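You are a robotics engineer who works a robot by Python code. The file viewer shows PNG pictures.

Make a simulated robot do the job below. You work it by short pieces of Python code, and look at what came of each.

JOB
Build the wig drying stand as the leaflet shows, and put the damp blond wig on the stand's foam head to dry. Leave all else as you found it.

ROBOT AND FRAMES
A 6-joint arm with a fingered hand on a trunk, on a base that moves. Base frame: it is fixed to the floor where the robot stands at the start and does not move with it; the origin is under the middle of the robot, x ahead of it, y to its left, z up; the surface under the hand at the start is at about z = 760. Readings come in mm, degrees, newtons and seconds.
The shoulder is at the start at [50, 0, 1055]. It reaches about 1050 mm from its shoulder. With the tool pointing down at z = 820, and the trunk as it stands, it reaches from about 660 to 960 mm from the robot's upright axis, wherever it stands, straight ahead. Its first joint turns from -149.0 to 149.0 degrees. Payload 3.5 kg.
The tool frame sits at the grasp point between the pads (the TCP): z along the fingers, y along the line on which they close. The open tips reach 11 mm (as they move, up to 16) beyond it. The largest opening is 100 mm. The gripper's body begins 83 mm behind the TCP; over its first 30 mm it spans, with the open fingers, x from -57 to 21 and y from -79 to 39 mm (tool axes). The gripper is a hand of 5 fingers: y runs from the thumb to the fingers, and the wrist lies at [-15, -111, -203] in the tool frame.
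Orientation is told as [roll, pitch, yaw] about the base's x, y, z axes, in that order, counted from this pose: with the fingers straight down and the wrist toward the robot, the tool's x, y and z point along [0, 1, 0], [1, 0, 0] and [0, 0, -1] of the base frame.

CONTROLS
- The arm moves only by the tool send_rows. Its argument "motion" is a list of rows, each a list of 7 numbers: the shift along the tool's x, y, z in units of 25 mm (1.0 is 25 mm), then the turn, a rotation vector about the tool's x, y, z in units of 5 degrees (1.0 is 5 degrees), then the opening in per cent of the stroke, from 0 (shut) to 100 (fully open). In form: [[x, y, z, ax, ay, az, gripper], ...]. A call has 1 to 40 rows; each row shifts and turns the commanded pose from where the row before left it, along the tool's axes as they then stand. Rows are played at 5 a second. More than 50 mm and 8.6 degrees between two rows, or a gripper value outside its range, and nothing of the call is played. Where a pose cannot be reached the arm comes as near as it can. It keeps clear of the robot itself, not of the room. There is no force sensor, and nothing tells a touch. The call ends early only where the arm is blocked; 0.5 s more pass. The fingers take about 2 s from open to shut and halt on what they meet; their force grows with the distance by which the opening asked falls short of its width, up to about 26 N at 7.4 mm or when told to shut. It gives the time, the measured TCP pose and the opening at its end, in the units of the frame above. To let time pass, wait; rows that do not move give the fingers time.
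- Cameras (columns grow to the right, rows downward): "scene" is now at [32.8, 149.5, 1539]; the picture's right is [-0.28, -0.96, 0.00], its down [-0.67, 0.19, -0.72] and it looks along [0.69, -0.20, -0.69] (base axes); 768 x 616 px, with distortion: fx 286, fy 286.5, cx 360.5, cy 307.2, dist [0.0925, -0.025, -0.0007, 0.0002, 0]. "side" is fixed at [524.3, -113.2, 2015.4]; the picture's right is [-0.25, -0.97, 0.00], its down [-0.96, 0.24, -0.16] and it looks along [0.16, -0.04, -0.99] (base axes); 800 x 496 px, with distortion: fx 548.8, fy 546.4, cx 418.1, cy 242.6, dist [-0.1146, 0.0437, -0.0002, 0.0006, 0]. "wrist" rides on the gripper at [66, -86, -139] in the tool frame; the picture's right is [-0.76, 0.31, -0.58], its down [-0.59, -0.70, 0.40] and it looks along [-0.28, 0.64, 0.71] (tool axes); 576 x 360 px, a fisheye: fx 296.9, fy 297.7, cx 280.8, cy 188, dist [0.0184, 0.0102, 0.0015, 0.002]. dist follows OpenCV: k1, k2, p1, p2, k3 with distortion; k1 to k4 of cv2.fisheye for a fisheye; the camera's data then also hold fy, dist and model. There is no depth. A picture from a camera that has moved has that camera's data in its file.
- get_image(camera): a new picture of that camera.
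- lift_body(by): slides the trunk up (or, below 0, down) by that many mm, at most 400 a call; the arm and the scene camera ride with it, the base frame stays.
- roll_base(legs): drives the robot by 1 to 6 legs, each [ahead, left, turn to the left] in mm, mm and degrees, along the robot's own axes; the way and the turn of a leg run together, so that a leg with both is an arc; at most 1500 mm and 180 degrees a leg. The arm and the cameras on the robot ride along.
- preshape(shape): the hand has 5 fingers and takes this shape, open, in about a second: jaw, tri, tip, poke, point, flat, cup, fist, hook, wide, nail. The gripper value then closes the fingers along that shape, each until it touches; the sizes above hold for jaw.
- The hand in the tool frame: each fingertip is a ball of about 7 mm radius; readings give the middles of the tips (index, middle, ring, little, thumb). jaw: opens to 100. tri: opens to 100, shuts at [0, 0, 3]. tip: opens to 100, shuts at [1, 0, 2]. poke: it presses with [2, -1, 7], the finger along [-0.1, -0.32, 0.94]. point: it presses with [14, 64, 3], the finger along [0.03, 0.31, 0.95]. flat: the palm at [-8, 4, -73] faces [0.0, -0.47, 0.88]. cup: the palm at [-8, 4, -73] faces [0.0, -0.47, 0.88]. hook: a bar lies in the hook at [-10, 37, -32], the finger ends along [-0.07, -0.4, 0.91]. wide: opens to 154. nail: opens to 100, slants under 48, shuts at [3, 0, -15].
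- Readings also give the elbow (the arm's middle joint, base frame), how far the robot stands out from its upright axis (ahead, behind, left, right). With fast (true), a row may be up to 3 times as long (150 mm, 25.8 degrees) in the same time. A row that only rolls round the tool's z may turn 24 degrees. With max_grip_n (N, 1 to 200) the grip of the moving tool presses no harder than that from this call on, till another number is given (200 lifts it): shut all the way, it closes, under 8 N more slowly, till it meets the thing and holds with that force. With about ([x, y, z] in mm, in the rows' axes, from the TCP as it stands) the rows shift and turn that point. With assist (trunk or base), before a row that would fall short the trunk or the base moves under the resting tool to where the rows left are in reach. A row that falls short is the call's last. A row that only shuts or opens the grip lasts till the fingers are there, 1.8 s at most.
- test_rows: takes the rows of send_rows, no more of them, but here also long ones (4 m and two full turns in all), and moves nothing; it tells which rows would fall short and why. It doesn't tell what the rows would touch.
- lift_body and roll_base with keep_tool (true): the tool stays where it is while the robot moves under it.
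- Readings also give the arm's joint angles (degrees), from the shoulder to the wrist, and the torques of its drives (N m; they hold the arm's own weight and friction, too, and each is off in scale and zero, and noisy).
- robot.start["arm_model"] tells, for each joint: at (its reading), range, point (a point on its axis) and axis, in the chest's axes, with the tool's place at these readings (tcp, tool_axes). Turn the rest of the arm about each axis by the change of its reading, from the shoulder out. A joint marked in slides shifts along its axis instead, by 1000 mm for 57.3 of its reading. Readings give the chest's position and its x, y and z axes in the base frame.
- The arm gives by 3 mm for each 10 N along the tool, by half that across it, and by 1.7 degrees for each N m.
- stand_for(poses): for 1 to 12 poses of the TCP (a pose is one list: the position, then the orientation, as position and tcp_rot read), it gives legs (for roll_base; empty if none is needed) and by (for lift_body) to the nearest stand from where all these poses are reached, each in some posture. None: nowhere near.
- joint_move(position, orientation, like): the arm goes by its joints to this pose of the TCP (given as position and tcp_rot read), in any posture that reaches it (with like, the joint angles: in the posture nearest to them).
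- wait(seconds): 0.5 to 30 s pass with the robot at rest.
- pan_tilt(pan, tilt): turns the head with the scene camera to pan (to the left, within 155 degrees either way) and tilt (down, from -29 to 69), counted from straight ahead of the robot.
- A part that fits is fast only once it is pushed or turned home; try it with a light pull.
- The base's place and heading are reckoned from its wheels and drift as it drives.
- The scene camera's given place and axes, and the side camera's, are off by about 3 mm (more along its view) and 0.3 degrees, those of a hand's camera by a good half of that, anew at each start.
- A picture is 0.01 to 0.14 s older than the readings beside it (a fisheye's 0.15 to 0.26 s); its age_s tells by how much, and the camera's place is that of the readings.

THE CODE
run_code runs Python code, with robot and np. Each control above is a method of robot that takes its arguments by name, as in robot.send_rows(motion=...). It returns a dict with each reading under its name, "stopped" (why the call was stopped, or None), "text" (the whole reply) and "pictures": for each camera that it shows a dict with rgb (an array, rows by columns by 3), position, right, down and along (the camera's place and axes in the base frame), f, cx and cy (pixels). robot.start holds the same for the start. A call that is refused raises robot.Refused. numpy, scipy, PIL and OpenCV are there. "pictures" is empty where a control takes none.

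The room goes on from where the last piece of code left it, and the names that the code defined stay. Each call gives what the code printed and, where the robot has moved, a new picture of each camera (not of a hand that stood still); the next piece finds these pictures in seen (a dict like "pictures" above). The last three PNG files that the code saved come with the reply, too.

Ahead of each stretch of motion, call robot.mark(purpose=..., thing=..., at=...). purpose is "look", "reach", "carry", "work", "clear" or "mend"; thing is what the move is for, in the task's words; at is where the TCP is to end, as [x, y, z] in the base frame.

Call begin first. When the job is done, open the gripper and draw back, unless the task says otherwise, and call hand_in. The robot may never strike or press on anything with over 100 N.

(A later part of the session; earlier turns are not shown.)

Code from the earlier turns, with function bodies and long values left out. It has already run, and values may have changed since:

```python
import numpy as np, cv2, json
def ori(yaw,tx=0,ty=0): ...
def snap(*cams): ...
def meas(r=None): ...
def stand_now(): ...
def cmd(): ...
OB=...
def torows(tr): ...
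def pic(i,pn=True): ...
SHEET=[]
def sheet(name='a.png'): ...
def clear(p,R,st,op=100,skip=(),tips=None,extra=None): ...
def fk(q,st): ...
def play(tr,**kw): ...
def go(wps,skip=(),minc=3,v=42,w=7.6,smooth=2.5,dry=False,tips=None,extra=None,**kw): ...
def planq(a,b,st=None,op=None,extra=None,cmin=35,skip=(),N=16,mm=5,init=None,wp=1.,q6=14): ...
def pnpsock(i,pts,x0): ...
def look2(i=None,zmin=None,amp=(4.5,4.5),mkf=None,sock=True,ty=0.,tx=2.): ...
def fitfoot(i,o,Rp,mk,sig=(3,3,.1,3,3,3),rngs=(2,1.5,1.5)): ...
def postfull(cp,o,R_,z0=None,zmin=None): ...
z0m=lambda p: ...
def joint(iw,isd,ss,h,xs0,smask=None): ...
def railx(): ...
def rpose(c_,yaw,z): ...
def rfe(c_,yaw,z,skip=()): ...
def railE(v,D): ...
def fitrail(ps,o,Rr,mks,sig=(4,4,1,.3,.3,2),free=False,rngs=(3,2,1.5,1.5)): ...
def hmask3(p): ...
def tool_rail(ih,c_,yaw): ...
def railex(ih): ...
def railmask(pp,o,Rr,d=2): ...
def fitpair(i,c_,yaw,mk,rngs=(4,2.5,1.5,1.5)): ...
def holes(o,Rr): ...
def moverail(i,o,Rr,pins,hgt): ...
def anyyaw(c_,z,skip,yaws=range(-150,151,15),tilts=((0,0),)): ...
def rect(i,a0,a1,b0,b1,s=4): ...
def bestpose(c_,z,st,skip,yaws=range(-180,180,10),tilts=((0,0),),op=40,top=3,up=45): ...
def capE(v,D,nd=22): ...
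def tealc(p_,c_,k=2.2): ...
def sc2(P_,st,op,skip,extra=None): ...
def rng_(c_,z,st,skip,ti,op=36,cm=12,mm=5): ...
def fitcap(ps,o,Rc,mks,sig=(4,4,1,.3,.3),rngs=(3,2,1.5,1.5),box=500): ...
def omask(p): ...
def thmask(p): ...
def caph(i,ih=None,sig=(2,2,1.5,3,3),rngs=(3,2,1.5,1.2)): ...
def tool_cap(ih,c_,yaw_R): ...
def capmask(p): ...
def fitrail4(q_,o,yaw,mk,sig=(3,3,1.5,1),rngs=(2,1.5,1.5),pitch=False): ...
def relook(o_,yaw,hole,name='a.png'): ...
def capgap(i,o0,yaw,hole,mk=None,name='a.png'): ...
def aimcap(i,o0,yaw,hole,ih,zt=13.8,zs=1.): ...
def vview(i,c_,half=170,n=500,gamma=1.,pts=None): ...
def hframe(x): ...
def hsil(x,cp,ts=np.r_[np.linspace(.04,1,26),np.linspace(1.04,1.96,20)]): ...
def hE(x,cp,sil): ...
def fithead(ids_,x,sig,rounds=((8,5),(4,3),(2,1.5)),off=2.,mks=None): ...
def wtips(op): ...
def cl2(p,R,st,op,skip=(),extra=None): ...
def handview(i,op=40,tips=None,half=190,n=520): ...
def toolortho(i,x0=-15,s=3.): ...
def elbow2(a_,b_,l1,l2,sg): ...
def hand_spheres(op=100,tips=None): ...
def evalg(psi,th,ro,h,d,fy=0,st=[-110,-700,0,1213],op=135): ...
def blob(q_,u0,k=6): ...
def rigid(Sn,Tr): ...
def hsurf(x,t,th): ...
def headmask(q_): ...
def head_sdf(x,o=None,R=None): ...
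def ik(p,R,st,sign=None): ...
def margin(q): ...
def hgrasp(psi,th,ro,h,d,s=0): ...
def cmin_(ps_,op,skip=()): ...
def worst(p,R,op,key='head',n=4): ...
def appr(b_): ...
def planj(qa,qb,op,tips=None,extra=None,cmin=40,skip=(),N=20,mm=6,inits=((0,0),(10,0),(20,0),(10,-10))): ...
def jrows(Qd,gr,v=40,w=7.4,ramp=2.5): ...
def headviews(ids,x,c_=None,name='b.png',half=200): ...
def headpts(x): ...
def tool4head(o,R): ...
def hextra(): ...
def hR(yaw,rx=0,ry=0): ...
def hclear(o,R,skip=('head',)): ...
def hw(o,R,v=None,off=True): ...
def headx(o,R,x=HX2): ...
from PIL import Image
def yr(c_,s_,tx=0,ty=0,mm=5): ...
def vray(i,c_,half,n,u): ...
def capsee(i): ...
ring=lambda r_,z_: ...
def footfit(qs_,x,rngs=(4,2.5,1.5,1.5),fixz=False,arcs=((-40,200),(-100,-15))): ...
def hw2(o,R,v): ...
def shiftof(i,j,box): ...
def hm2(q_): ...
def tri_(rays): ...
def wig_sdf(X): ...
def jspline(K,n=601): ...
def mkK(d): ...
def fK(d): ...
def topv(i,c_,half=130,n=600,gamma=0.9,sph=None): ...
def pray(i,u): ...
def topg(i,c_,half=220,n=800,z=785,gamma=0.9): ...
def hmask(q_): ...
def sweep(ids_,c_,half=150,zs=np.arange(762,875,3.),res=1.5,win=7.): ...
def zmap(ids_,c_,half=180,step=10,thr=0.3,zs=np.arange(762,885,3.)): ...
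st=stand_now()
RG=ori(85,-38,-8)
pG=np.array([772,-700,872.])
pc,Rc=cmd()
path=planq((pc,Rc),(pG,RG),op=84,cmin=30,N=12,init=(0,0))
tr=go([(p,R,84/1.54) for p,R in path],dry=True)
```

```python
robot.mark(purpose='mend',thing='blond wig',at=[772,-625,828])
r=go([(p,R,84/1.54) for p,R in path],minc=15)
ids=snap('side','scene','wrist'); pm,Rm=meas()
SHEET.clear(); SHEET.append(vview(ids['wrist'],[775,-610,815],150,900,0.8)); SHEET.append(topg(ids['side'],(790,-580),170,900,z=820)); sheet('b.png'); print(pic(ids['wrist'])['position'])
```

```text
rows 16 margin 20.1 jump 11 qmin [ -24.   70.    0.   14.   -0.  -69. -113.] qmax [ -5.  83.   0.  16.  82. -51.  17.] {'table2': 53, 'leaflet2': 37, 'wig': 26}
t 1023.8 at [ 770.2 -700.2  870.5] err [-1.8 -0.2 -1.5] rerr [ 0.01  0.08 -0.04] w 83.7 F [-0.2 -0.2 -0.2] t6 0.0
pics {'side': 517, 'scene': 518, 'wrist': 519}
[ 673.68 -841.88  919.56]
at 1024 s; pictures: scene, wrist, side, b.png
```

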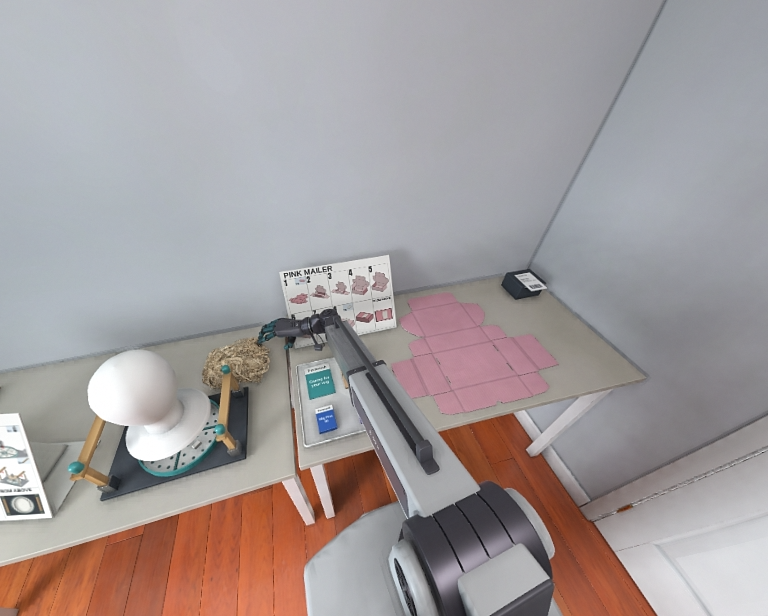

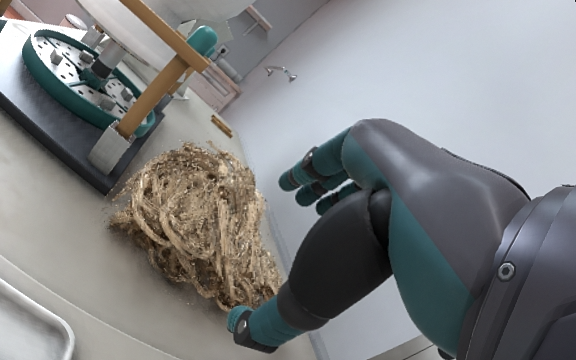

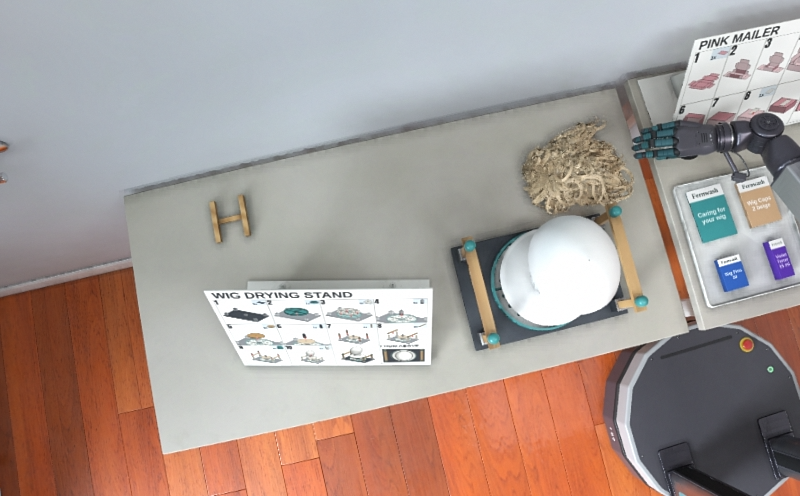

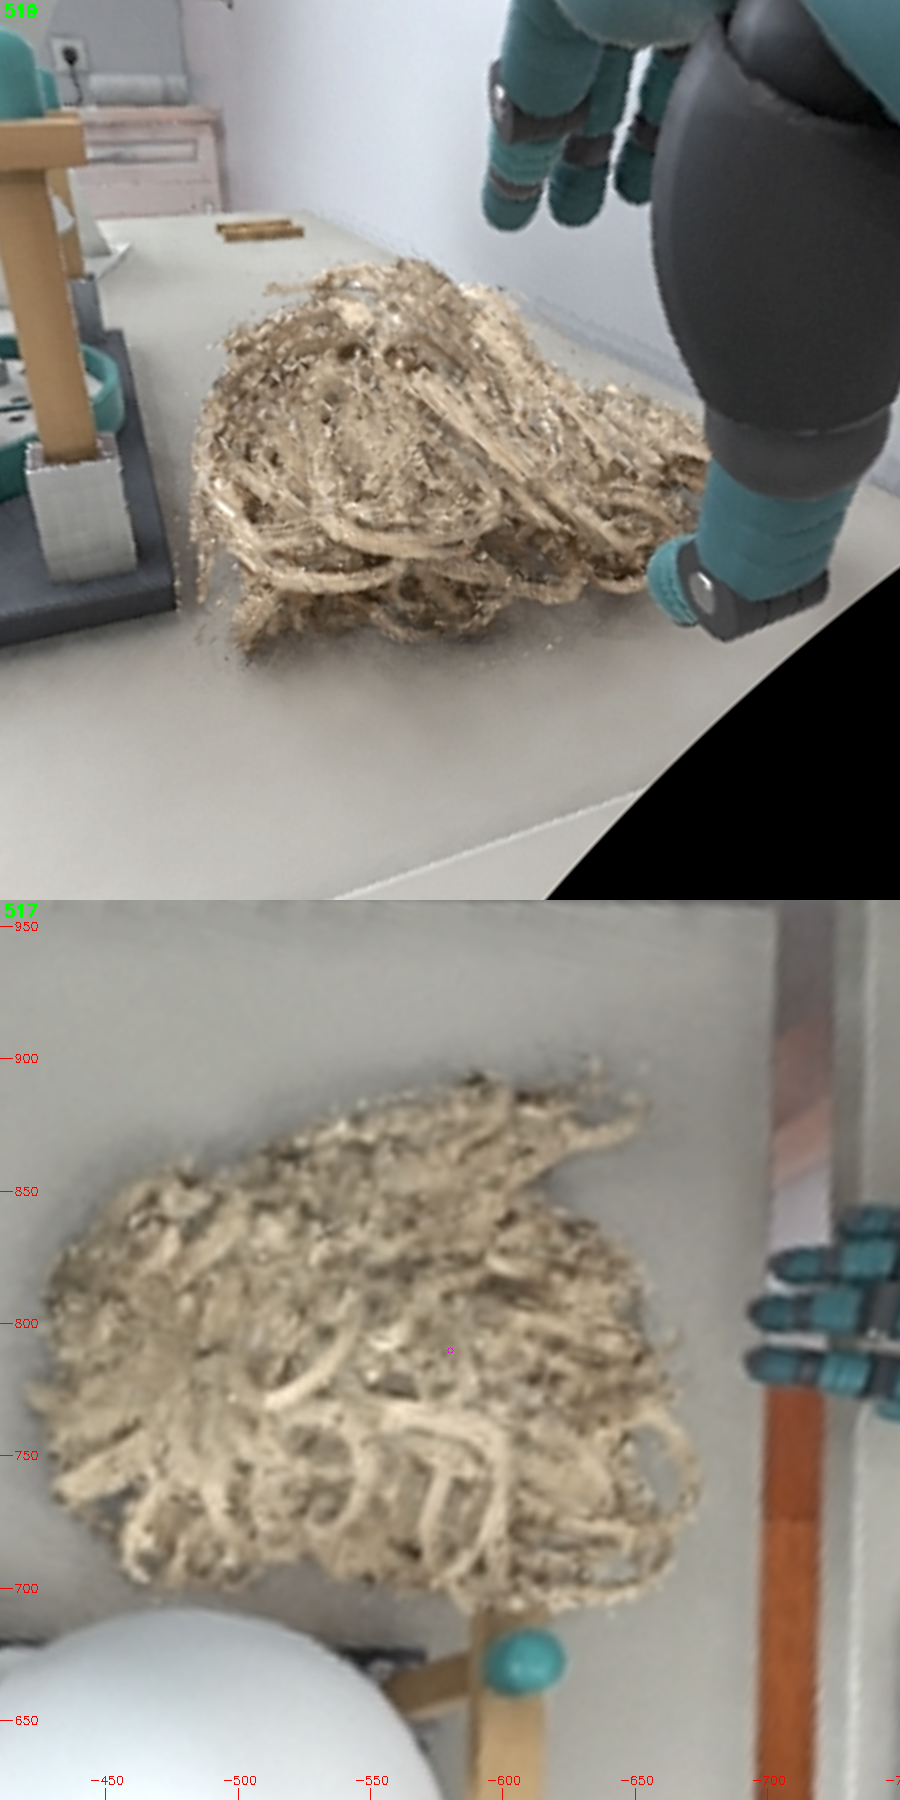

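```python
Z,Cf,t=sweep([519,517,518,516],(780,-590),105,zs=np.arange(762,885,2.),res=1.,win=5.); k=np.arange(5,len(t),10); print('      '+' '.join('%4d'%(-590+t[j]) for j in k))
for i in k: print('%5d '%(780+t[i])+' '.join('%4d'%Z[i,j] if Cf[i,j]>0.22 else '   .' for j in k))
pts=np.array([[x,y,761.] for x in range(700,901,50) for y in (-600,-650,-700)])
Image.fromarray(vview(519,[765,-620,805],100,1100,0.7,pts)).save('b.png')
SHEET.clear(); SHEET.append(vview(518,[780,-580,810],150,780,0.8)); SHEET.append(vview(519,[575,-420,860],140,780,0.8)); sheet('c.png')
```

```text
-490 -500 -510 -520 -530 -540 -550 -560 -570 -580 -590 -600 -610 -620 -630 -640 -650 -660 -670 -680 -690
  879  762  786  786  782  762  768  796  806  768  764  808  804  802  798  796  796  794    .    .    .    .
  869  770  776  792  786  762  802  802  804  794  808  770  772  776  804  804  806    .    .    .    .    .
  859    .  826  768  766  774  762  766  768  792  804  798  806  806  800  800    .    .    .    .    .    .
  849    .  774  770  770  762  818  768    .  790  792  806  810  808  798  800  786  788    .    .    .    .
  839  830  796  828  848  786  820  824  822  802  796  824  812  812  790  800  788  802    .    .    .    .
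  829  796  796  828  848  846  822  826  824  806  834  830  810  804  776  808  768  770  776    .    .    .
  819  828  832  808  848  846  824  826  826  842  834  808  808  800  782  834  788  772  776  778    .    .
  809  828  830  812  826  846  804  828  828  840  828  808  808  810  786  834  814  806  790  780    .    .
  799  826  832  836  808  820  846  774  832  828  768  848  848  848  834  836  818  820  792  794    .    .
  789  844  830  858  810  814  850  816  858  836  762  850  850  848  838  838  766  832  822  800    .    .
  779  776  828  858  860  854  802  866  866  862  862  844  846  846  838  828  770  772  808  798  774    .
  769  780  858  860  858  854  854  856  850  866  864  822  848  792  828  826  842  836  816  796  778    .
  759  818  858  858  848  848  850  852  850  852  854  798  812  872  834  824  844  844  816  818  868    .
  749  830  842  842  778  790  850  852  850  854  854  850  776  776  830  826  844  852  852  848  804    .
  739  830  770  842  778  780  850  848  840  838  840  764  762  830  830  830  828  874  874  874  800  872
  729  820  808  806  776  778  848  848  836  838  844  766  764  762  830  820  866  864  830  830  872    .
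  719  820  818  810  780  782  838  870  820  822  820  854  850  762  778  766  802  802  830  798  854    .
  709  782  862  816  808  830  832  762  820  824  822  786  858  772  776  818  784  802  816  802  854  826
  699  836  842  770  864  852  820  774  858  824  822  810  824  826  824  820  824  824  816    .  856    .
  689    .    .    .    .    .    .    .  864  870  818  814  880  816  826  824  824  824    .  858  858  824
  679    .    .    .    .    .    .    .    .  866    .  814  880    .    .    .    .    .    .    .    .    .
at 1024 s; pictures: b.png, c.png
```

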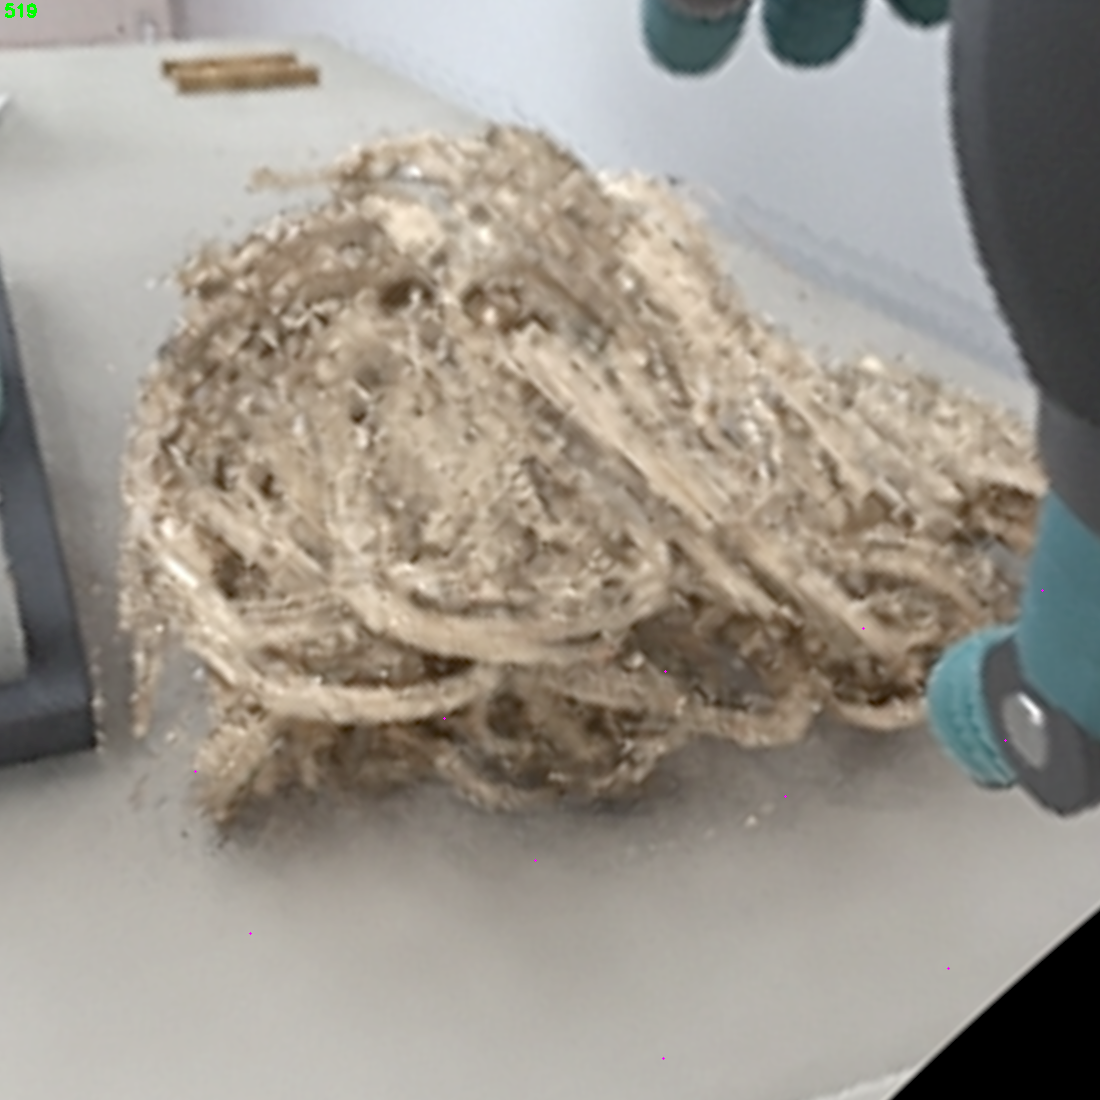

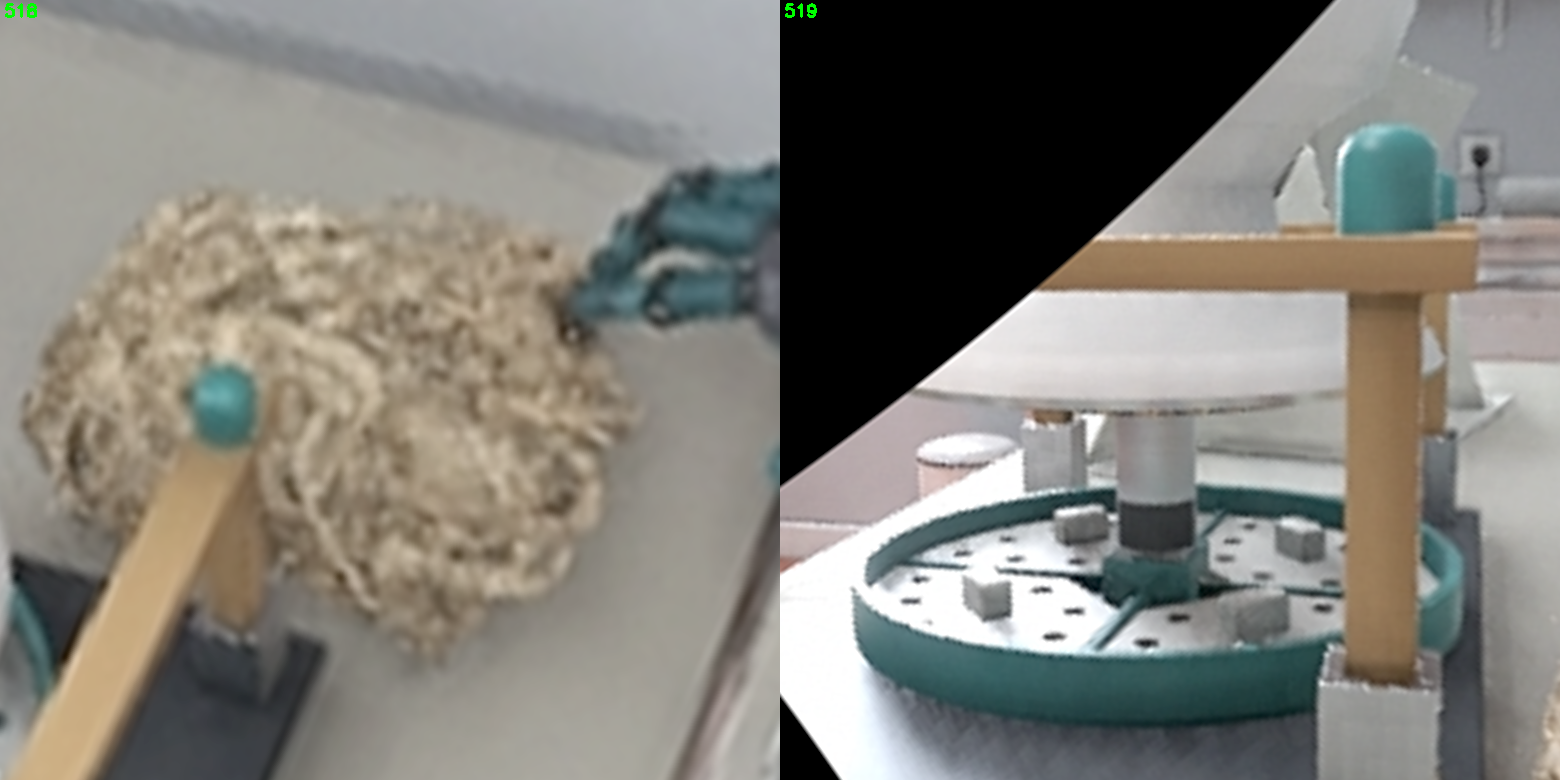

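```python
st=stand_now(); pc,Rc=cmd(); q0=ik(pc,Rc,st)[0]; print(q0.round())
for yaw in (-105,-90,-80):
  for tx in (50,60,70):
    for ty in (-15,0,15):
        R=ori(yaw,tx,ty); p=np.array([792,-622,824.]); h=-np.array([np.cos(np.radians(yaw)),np.sin(np.radians(yaw)),0]); out=[]
        for sgn in (-1,):
          for pp in (p,p-h*70):
            q=ik(pp,R,st,sgn)[0]; cl=clear(pp,R,st,56,('wig',)); out.append((round(margin(q)),[(k,round(v)) for k,v in cl.items() if v<30]))
        if min(o[0] for o in out)>-5: print(yaw,tx,ty,ik(p,R,st,-1)[0].round(),round(margin(ik(p,R,st,1)[0])),out)
```

```text
[  -5.   70.    0.   14.   82.  -69. -113.]
-105 50 -15 [-19.  77.   0.  19.  17. -81. 111.] 1 [(1, [('table', 27)]), (14, [('table', 27), ('table2', 29), ('leaflet2', 8)])]
-105 50 0 [-21.  77.   0.  16.  11. -69. 123.] -5 [(16, [('table', 26)]), (29, [('table', 26), ('table2', 29)])]
-105 50 15 [-24.  76.   0.  14.   2. -59. 140.] -14 [(27, [('table', 24)]), (37, [('table', 24), ('table2', 30)])]
-105 60 -15 [-17.  76.   0.  18.  26. -76. 105.] 6 [(6, [('table', 24)]), (18, [('table', 24), ('table2', 23), ('leaflet2', 10)])]
-105 60 0 [-19.  75.   0.  15.  21. -63. 117.] 5 [(21, [('table', 23)]), (33, [('table', 23), ('table2', 24)])]
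-105 60 15 [-22.  74.   0.  13.  12. -52. 133.] -4 [(33, [('table', 21)]), (35, [('table', 21), ('table2', 25)])]
-105 70 -15 [-15.  74.   0.  17.  35. -72.  97.] 10 [(10, [('table', 21), ('leaflet2', 18)]), (20, [('table', 21), ('table2', 20), ('leaflet2', 10), ('tray2', 28)])]
-105 70 0 [-17.  73.   0.  15.  33. -59. 108.] 17 [(25, [('table', 21)]), (34, [('table', 21), ('table2', 20), ('tray2', 26)])]
-105 70 15 [-20.  72.   0.  13.  25. -45. 124.] 9 [(34, [('table', 20)]), (33, [('table', 20), ('table2', 22), ('tray2', 29)])]
-90 50 0 [-20.  77.   0.  17.  13. -73. 107.] -3 [(10, [('table', 26)]), (17, [('table', 26), ('table2', 27), ('leaflet2', 17)])]
-90 50 15 [-22.  76.   0.  15.   7. -60. 120.] -9 [(24, [('table', 24)]), (32, [('table', 24), ('table2', 27), ('leaflet2', 23)])]
-90 60 -15 [-17.  76.   0.  20.  24. -83.  91.] -4 [(-4, [('table', 24), ('leaflet2', 24)]), (2, [('table', 24), ('table2', 23), ('leaflet2', -6)])]
-90 60 0 [-18.  76.   0.  17.  23. -70. 101.] 7 [(13, [('table', 23)]), (19, [('table', 23), ('table2', 23), ('leaflet2', 12)])]
-90 60 15 [-20.  74.   0.  14.  19. -56. 113.] 3 [(27, [('table', 21)]), (34, [('table', 21), ('table2', 23), ('leaflet2', 22)])]
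-90 70 -15 [-14.  75.   0.  20.  34. -81.  85.] -3 [(-3, [('table', 21), ('leaflet2', 16)]), (2, [('table', 21), ('table2', 17), ('leaflet2', -28)])]
-90 70 0 [-15.  74.   0.  17.  34. -68.  94.] 14 [(14, [('table', 21), ('leaflet2', 21)]), (19, [('table', 21), ('table2', 17), ('leaflet2', 6)])]
-90 70 15 [-17.  72.   0.  14.  32. -54. 105.] 16 [(28, [('table', 20)]), (34, [('table', 20), ('table2', 19), ('leaflet2', 25), ('tray2', 30)])]
-80 50 0 [-20.  77.   0.  18.  13. -75.  97.] -3 [(6, [('table', 26)]), (9, [('table', 26), ('table2', 25), ('leaflet2', 4)])]
-80 50 15 [-21.  76.   0.  15.  10. -62. 108.] -6 [(21, [('table', 24)]), (25, [('table', 24), ('table2', 23), ('leaflet2', 13)])]
-80 60 0 [-17.  76.   0.  18.  24. -74.  91.] 6 [(6, [('table', 23)]), (8, [('table', 23), ('table2', 21), ('leaflet2', -10)])]
-80 60 15 [-18.  75.   0.  15.  22. -61. 102.] 6 [(22, [('table', 21)]), (25, [('table', 21), ('table2', 19), ('leaflet2', 12)])]
-80 70 0 [-15.  74.   0.  18.  34. -74.  86.] 6 [(6, [('table', 21)]), (7, [('table', 21), ('table2', 15), ('leaflet2', -20)])]
-80 70 15 [-16.  73.   0.  15.  35. -60.  95.] 19 [(21, [('table', 20), ('leaflet2', 25)]), (23, [('table', 20), ('table2', 15), ('leaflet2', 10)])]
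at 1024 s; pictures: none, as the robot has not moved
```

```python
RG=ori(-97,62,0); hG=-np.array([np.cos(np.radians(-97)),np.sin(np.radians(-97)),0]); pG=np.array([795,-612,826.]); pP=pG-hG*78+[0,0,0]
for pp in (pG,pP): print(pp.round(),ik(pp,RG,st)[0].round(),round(margin(ik(pp,RG,st)[0])),{k:round(v) for k,v in clear(pp,RG,st,66).items() if v<45})
qP=ik(pP,RG,st)[0]
SK2=('column','spk2','leaflet','rest','towel','postFL','postBL','railL','capFL','capBL','struts','tray')
Qd=planj2(q0,qP,76,None,cmin=35,skip=SK2,inits=((0,4,0),(-4,6,-3)),N=22)
for q in Qd[::25]:
    p,R=fk(q,st); print(q.round(),p.round(),R[:,2].round(2),round(margin(q)),{k:round(v) for k,v in clear(p,R,st,76).items() if v<45})
trR,QR=jrows(Qd,66/1.54,w=8.2)
```

```text
[ 795. -612.  826.] [-18.  75.   0.  16.  25. -66. 108.] 16 {'table': 20, 'leaflet2': 42, 'wig': -39}
[ 785. -689.  826.] [-13.  75.   0.  15.  25. -68. 102.] 26 {'table': 20, 'table2': 24, 'leaflet2': 24, 'wig': -1, 'tray2': 39}
planj cost 3.5 viol 1.6 [-2.  7. -4. -1. -2.  2. -1. -2.  0.  1.  2. -2.  2.  1. -0. -1. -2.  1.]
[  -5.   70.    0.   14.   82.  -69. -113.] [ 772. -700.  872.] [ 0.19  0.6  -0.78] 30 {'wig': 29}
[ -5.  71.   0.  14.  77. -70. -99.] [ 762. -700.  884.] [ 0.05  0.58 -0.81] 29 {'wig': 43}
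[ -6.  73.   0.  14.  73. -71. -85.] [ 753. -698.  896.] [-0.09  0.56 -0.82] 17 {}
[ -6.  74.   0.  13.  70. -71. -71.] [ 745. -690.  905.] [-0.21  0.55 -0.81] 15 {}
[ -8.  75.   0.  13.  66. -70. -58.] [ 737. -675.  913.] [-0.32  0.54 -0.78] 27 {}
[-10.  76.   0.  13.  63. -69. -44.] [ 730. -657.  919.] [-0.41  0.55 -0.73] 33 {}
[-11.  77.   0.  13.  60. -68. -31.] [ 724. -640.  925.] [-0.48  0.57 -0.67] 34 {'wig': 40}
[-12.  77.   0.  13.  57. -68. -17.] [ 720. -627.  930.] [-0.53  0.6  -0.6 ] 34 {'wig': 36}
[-13.  78.   0.  13.  53. -69.  -3.] [ 720. -624.  937.] [-0.56  0.64 -0.53] 34 {'wig': 36}
[-13.  79.   0.  13.  49. -71.  12.] [ 724. -631.  942.] [-0.56  0.69 -0.47] 34 {'wig': 41}
[-12.  80.   0.  13.  44. -73.  27.] [ 731. -646.  944.] [-0.53  0.74 -0.42] 33 {}
[-11.  81.   0.  13.  39. -75.  42.] [ 741. -667.  942.] [-0.46  0.8  -0.39] 33 {}
[-10.  81.   0.  13.  35. -76.  56.] [ 752. -686.  933.] [-0.36  0.85 -0.38] 32 {}
[-10.  80.   0.  14.  32. -76.  69.] [ 763. -700.  915.] [-0.25  0.88 -0.4 ] 31 {}
[-10.  79.   0.  14.  29. -75.  81.] [ 773. -704.  891.] [-0.13  0.9  -0.42] 29 {'leaflet2': 41, 'wig': 34}
[-11.  77.   0.  14.  27. -72.  91.] [ 780. -699.  860.] [-0.01  0.89 -0.45] 28 {'table2': 39, 'leaflet2': 30, 'wig': 8}
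[-13.  75.   0.  15.  25. -68. 102.] [ 785. -689.  826.] [ 0.11  0.88 -0.47] 26 {'table': 16, 'table2': 22, 'leaflet2': 24, 'wig': 1, 'tray2': 39}
rows 27 min|q6| 67.8 margin 14.6
at 1024 s; pictures: none, as the robot has not moved
```

```python
robot.mark(purpose='mend',thing='blond wig',at=[795,-612,826])
trR2=trR+[trR[-1]]
t_=robot.test_rows(motion=torows(trR2))['text']; assert 'every row is in reach' in t_, t_
r=play(trR2); print(r['joint angles'],r['fingertips'])
ids=snap('side','scene','wrist'); pm,Rm=meas()
print([(pm+Rm@np.array(tp)).round().tolist() for tp in r['fingertips']])
SHEET.clear(); SHEET.append(vview(ids['wrist'],[790,-650,805],110,780,0.8)); SHEET.append(vview(ids['scene'],[790,-650,805],130,780,0.8)); sheet('b.png'); print(pic(ids['wrist'])['position'])
```

```text
t 1029.9 at [ 784.6 -694.5  835.2] err [-0.9 -5.1  9.2] rerr [-2.66  0.48  0.16] w 62.6 F [ 1.9 -9.1 29.1] t6 0.22
[-13.0, 75.7, 0.0, 14.7, 22.4, -69.3, 103.7] [[6.3, 39.3, 4.2], [-9.4, 34.1, 4.0], [-27.2, 40.5, 0.7], [-42.5, 41.4, -15.2], [-0.3, -40.9, 3.5]]
pics {'side': 520, 'scene': 521, 'wrist': 522}
[[789.0, -712.0, 799.0], [774.0, -707.0, 804.0], [755.0, -711.0, 800.0], [738.0, -723.0, 807.0], [787.0, -671.0, 869.0]]
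[ 839.73 -776.72  980.74]
at 1030 s; pictures: scene, wrist, side, b.png
```

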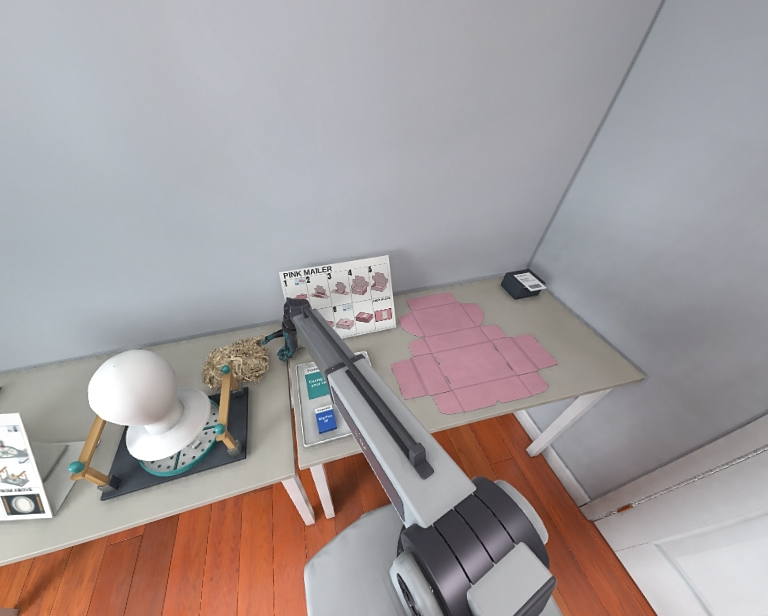

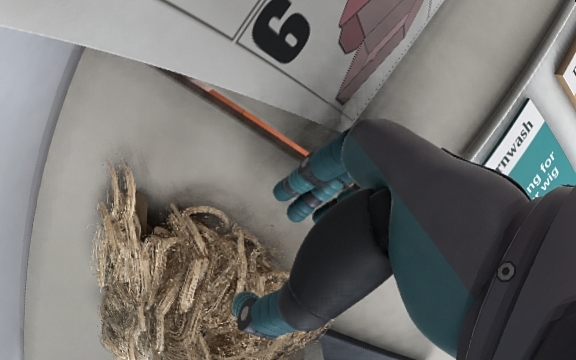

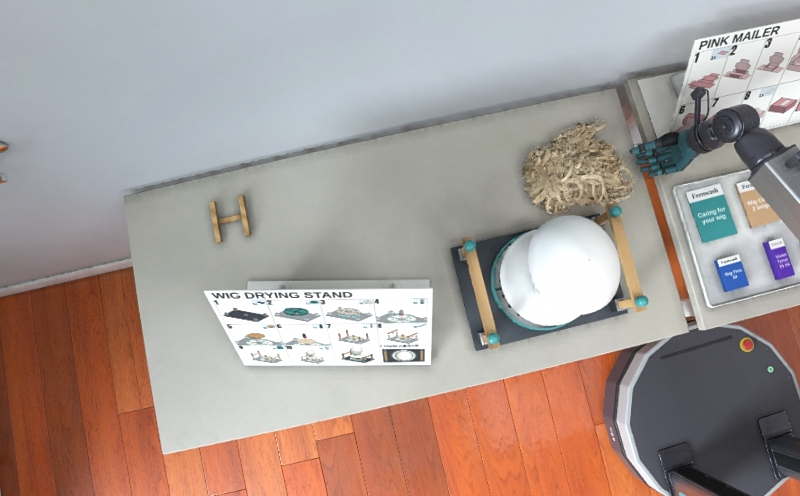

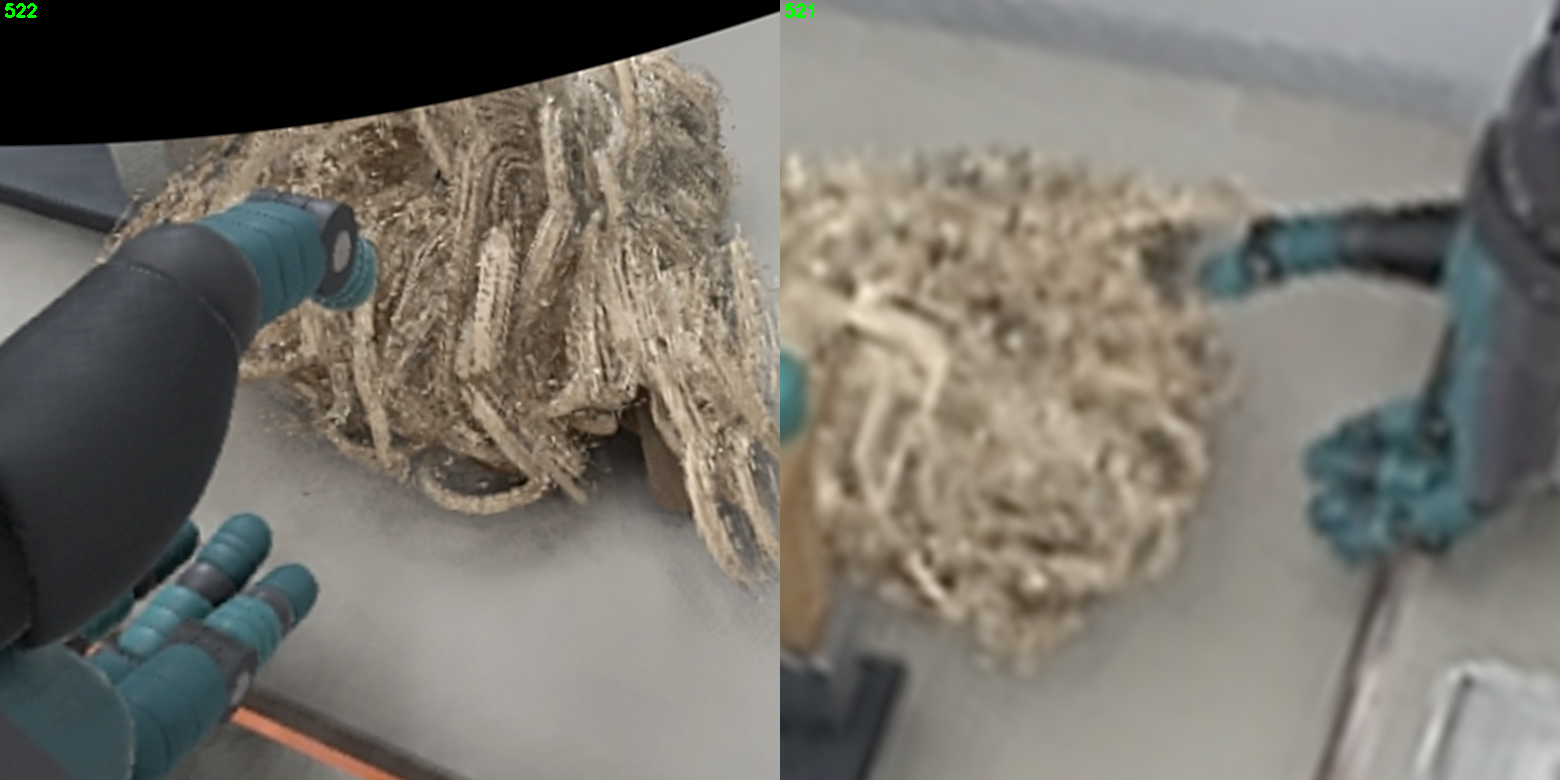

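```python
robot.mark(purpose='mend',thing='blond wig',at=[789,-660,838])
pc,Rc=cmd(); op=66/1.54
tr=[(pc+hG*d+[0,0,dz],Rc,op) for d,dz in ((0,8),(1,14),(8,16),(18,16),(26,14),(30,12),(30,12))]
r=play(tr); print(r['fingertips'])
ids=snap('side','scene','wrist'); pm,Rm=meas()
print([(pm+Rm@np.array(tp)).round().tolist() for tp in r['fingertips']])
SHEET.clear(); SHEET.append(vview(ids['wrist'],[790,-650,805],110,780,0.8)); SHEET.append(vview(ids['scene'],[780,-680,805],130,780,0.8)); sheet('b.png')
print('leaflet2 shift',shiftof(517,ids['side'],(700,25,795,95)),'tray2',shiftof(517,ids['side'],(680,200,740,300)))
```

```text
t 1031.7 at [ 787.3 -659.5  836.8] err [-1.9  0.2 -1.2] rerr [0.03 0.23 0.04] w 66.9 F [-0.  -0.   0.2] t6 -0.02
[[6.3, 39.3, 4.2], [-10.2, 39.6, 4.4], [-27.2, 40.5, 0.7], [-42.5, 41.4, -15.2], [-0.3, -40.9, 3.5]]
pics {'side': 523, 'scene': 524, 'wrist': 525}
[[792.0, -675.0, 800.0], [775.0, -673.0, 800.0], [758.0, -674.0, 801.0], [741.0, -687.0, 808.0], [790.0, -637.0, 871.0]]
leaflet2 shift [-0.01 -0.01] tray2 [-0.08  0.01]
at 1032 s; pictures: scene, wrist, side, b.png
```

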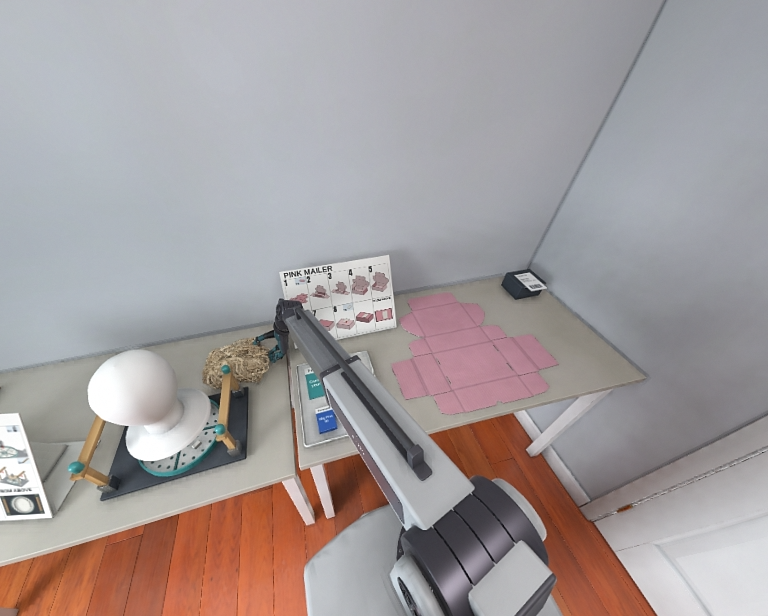

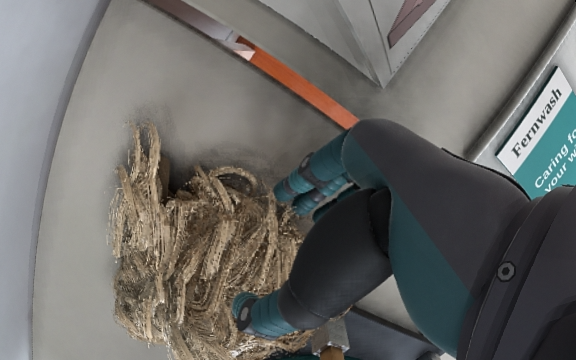

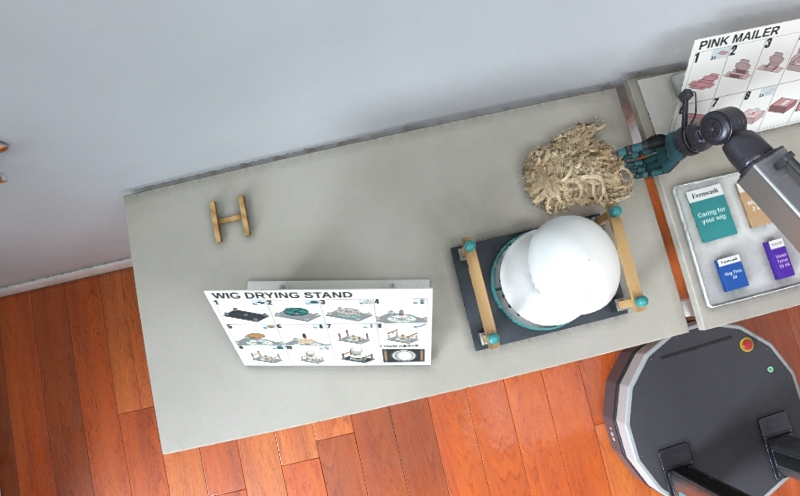

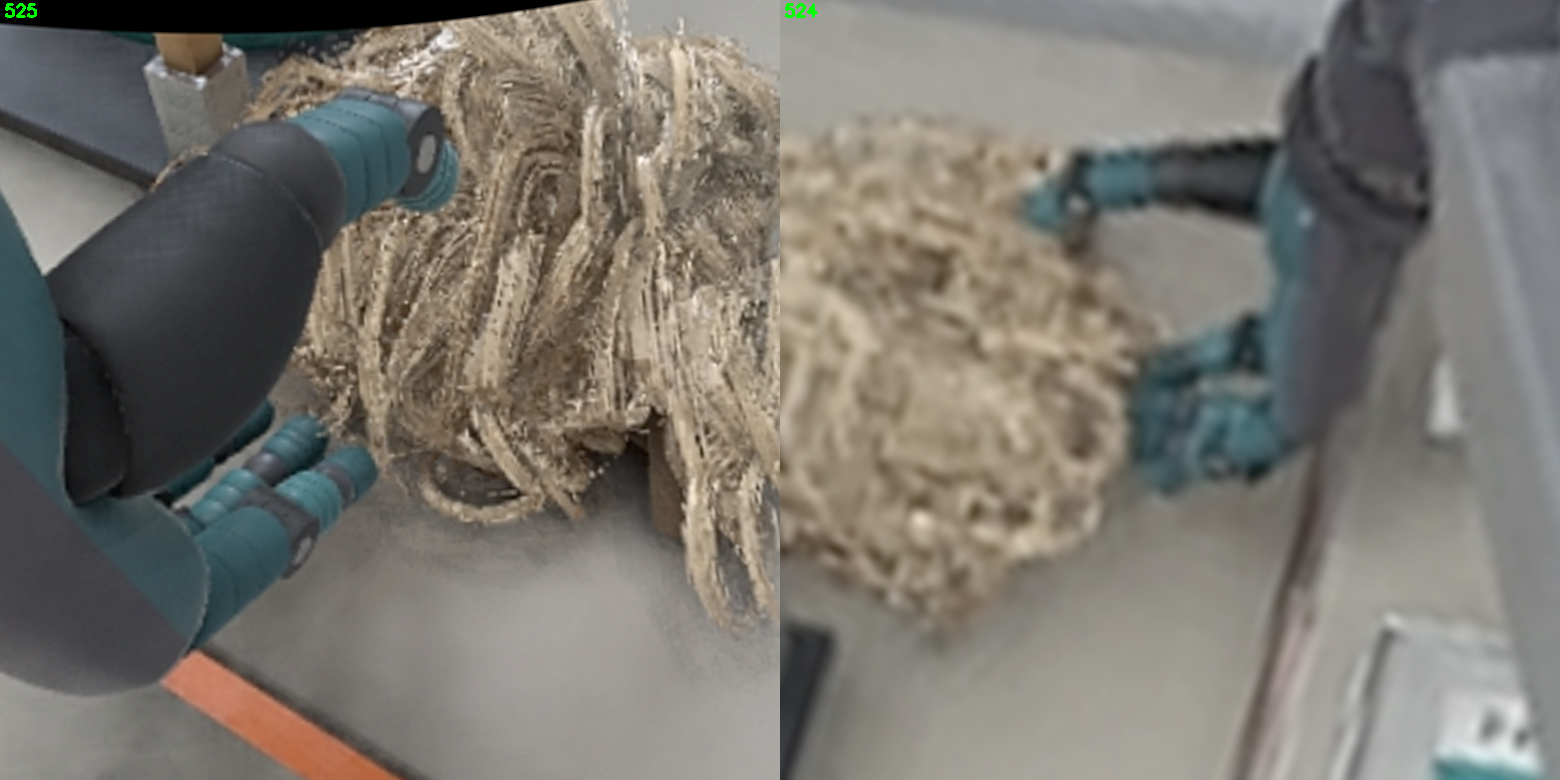

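```python
Z,Cf,t=sweep([522,525,523,519],(800,-630),70,zs=np.arange(762,875,1.5),res=0.7,win=3.5); k=np.arange(7,len(t),14); print('      '+' '.join('%4d'%(-630+t[j]) for j in k))
for i in k: print('%5d '%(800+t[i])+' '.join('%4d'%Z[i,j] if Cf[i,j]>0.25 else '   .' for j in k))
Z,Cf,t=sweep([522,525],(800,-630),70,zs=np.arange(762,875,1.5),res=0.7,win=3.); print('      '+' '.join('%4d'%(-630+t[j]) for j in k))
for i in k: print('%5d '%(800+t[i])+' '.join('%4d'%Z[i,j] if Cf[i,j]>0.3 else '   .' for j in k))
```

```text
-564 -574 -584 -594 -604 -614 -624 -633 -643 -653 -663 -673 -683 -692
  865  795  795  768  769  805  804  802  790  802  810    .    .    .    .
  855  765  799  808  804  804  795  793  804  823  859  868    .    .    .
  845  766  771  823  805  805  804  804  799  802  811  814    .  862    .
  835  784  799  816  795  808  775  793  798  819  802  790  862  874    .
  825  798  799  799  825  795  774  804  807  811  805  789  837    .    .
  815  843  834  817  762  808  801  802  826  790  792  787  822  831  862
  805  789  835  826  850  843  789  799  804  826  792  793  844  822    .
  796  832  762  804  849  847  840  804  790  820  819  813  808    .    .
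  786  822  820  762  766  810  775  778  780  780  780  813  820  858    .
  776  834  762  762  765  846  771  832  780  822  831  831  774    .    .
  766  799  802  802  808  852  780  793  795  811  816  819  837  780    .
  756  775  852  798  810  810  786  792  798  807  829  817  807  783    .
  746  778  772  870  765  864  787  793  798  801  853  762  820  786    .
  737  774  816  784  763  831  775  847  859  792  856  838  817  786    .
      -564 -574 -584 -594 -604 -614 -624 -633 -643 -653 -663 -673 -683 -692
  865  790  772  783  778  787  790  801  811  802  811    .    .    .    .
  855  805  778  787  795  828  856  865  813  823  858  868    .    .    .
  845  768  780  792  802  813  786  796  805  781  801  816    .    .    .
  835  762  768  780  790  768  781  795  804  814  793  798  864  874    .
  825  763  774  784  795  805  816  813  825  790  799  784  799    .    .
  815  820  796  805  762  787  799  805  814  796  835  780    .    .  862
  805  766  778  793  805  787  790  801  813  826  787  805  852    .    .
  796  778  762  780  786  796  784  798  808  805  792  798    .    .    .
  786  817  763  823  828  765  771  777  789  783  804  811    .  856    .
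  776  829  835  847  766  781  790  798  804  810  793  832  840    .    .
  766  832  768  766  762  819  787  792  801  811  817    .    .    .    .
  756  766  789  801  768  771  783  793  801  801    .    .    .    .    .
  746  780    .    .  762  769  781  789    .    .    .    .    .    .    .
  737    .    .    .  762  766    .    .    .    .    .    .    .    .    .
at 1032 s; pictures: none, as the robot has not moved
```

```python
robot.mark(purpose='mend',thing='blond wig',at=[800,-605,827])
pc,Rc=cmd()
r=go([(np.array([793,-654,828.]),Rc,op,6),(np.array([801,-606,827.]),Rc,op,9)],skip=('wig',),smooth=1.5)
print(r['fingertips'])
ids=snap('side','scene','wrist'); pm,Rm=meas()
print([(pm+Rm@np.array(tp)).round().tolist() for tp in r['fingertips']])
SHEET.clear(); SHEET.append(vview(ids['wrist'],[795,-620,815],110,780,0.8)); SHEET.append(topg(ids['side'],(790,-580),170,780,z=820)); sheet('b.png')
print('wig shift',shiftof(523,ids['side'],(518,140,570,212)))
```

```text
rows 10 margin 13.3 jump 1 qmin [-19.  75.   0.  15.  24. -68. 104.] qmax [-15.  76.   0.  17.  25. -66. 108.] {'table': 21, 'table2': 52, 'leaflet2': 20, 'tray2': 66}
t 1033.8 at [ 799.4 -606.3  826.2] err [-1.6 -0.3 -0.8] rerr [0.03 0.23 0.04] w 66.9 F [ 0.  -0.4 -0.5] t6 -0.01
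[[6.3, 39.3, 4.2], [-10.2, 39.6, 4.4], [-28.9, 39.5, 0.0], [-42.5, 41.4, -15.2], [-0.3, -40.9, 3.5]]
pics {'side': 526, 'scene': 527, 'wrist': 528}
[[804.0, -622.0, 790.0], [787.0, -620.0, 789.0], [768.0, -621.0, 791.0], [753.0, -634.0, 797.0], [802.0, -584.0, 861.0]]
wig shift [-4.38  0.76]
at 1034 s; pictures: scene, wrist, side, b.png
```

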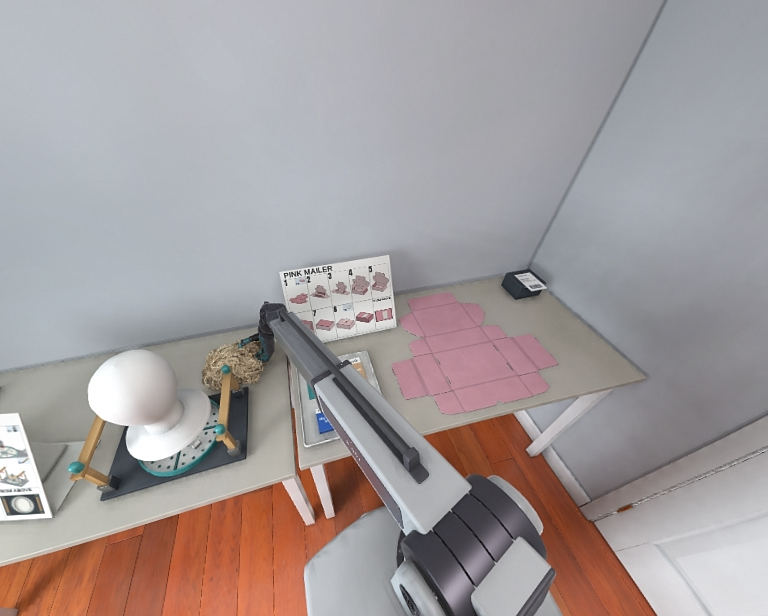

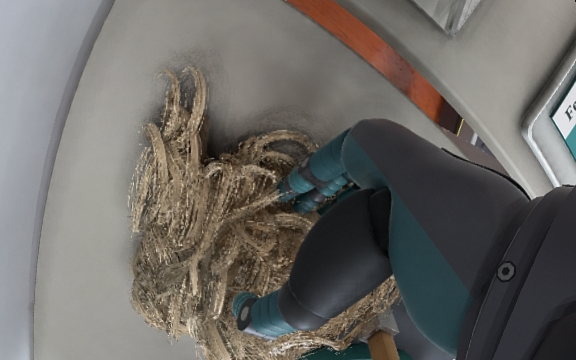

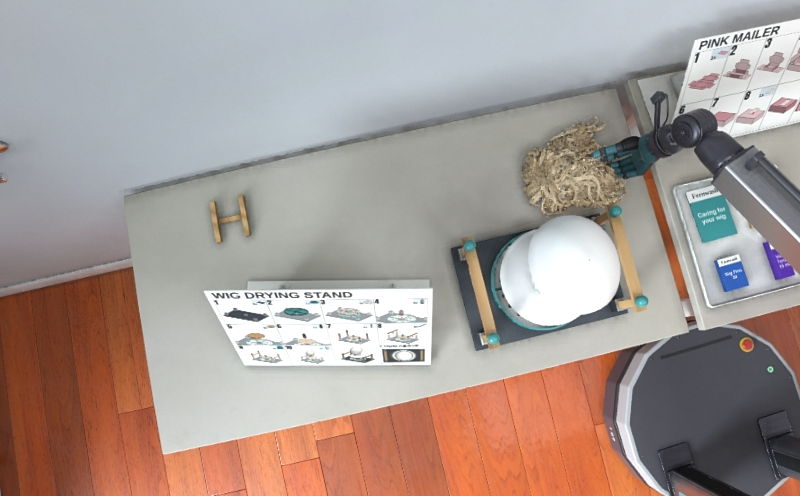

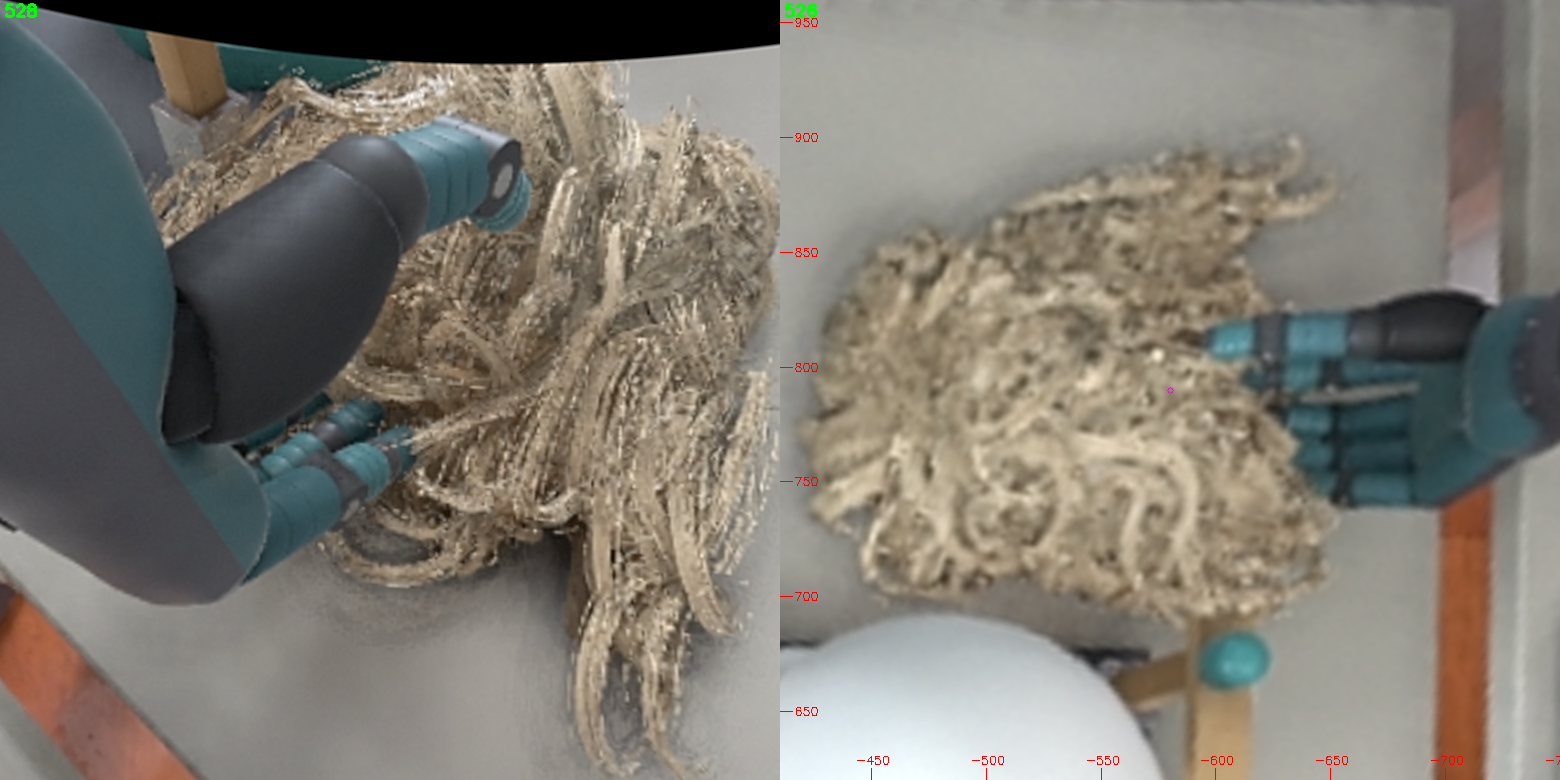

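```python
robot.mark(purpose='mend',thing='blond wig',at=[803,-574,829])
pc,Rc=cmd()
r=go([(np.array([803,-574,829.]),Rc,op,8)],skip=('wig',),smooth=1.5)
print(r['fingertips'])
idsP=dict(ids); ids=snap('side','scene','wrist'); pm,Rm=meas()
print([(pm+Rm@np.array(tp)).round().tolist() for tp in r['fingertips']])
SHEET.clear(); SHEET.append(vview(ids['wrist'],[795,-590,815],110,780,0.8)); SHEET.append(topg(ids['side'],(790,-580),170,780,z=820)); sheet('b.png')
SHEET.clear(); SHEET.append(vview(idsP['scene'],[780,-590,815],150,780,0.8)); SHEET.append(vview(ids['scene'],[780,-590,815],150,780,0.8)); sheet('c.png')
```

```text
rows 7 margin 9.3 jump 1 qmin [-21.  76.   0.  17.  24. -66. 108.] qmax [-19.  76.   0.  17.  24. -66. 110.] {'table': 21, 'leaflet2': 51}
t 1035.3 at [ 802.6 -575.   829.5] err [-0.4 -1.   0.5] rerr [0.03 0.23 0.04] w 66.9 F [-0.4 -1.   0.4] t6 -0.01
[[6.3, 39.3, 4.2], [-10.2, 39.6, 4.4], [-28.9, 39.5, 0.0], [-42.5, 41.4, -15.2], [-0.3, -40.9, 3.5]]
pics {'side': 529, 'scene': 530, 'wrist': 531}
[[807.0, -590.0, 793.0], [791.0, -588.0, 793.0], [772.0, -590.0, 795.0], [756.0, -602.0, 800.0], [805.0, -553.0, 864.0]]
at 1035 s; pictures: scene, wrist, side, b.png, c.png
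```

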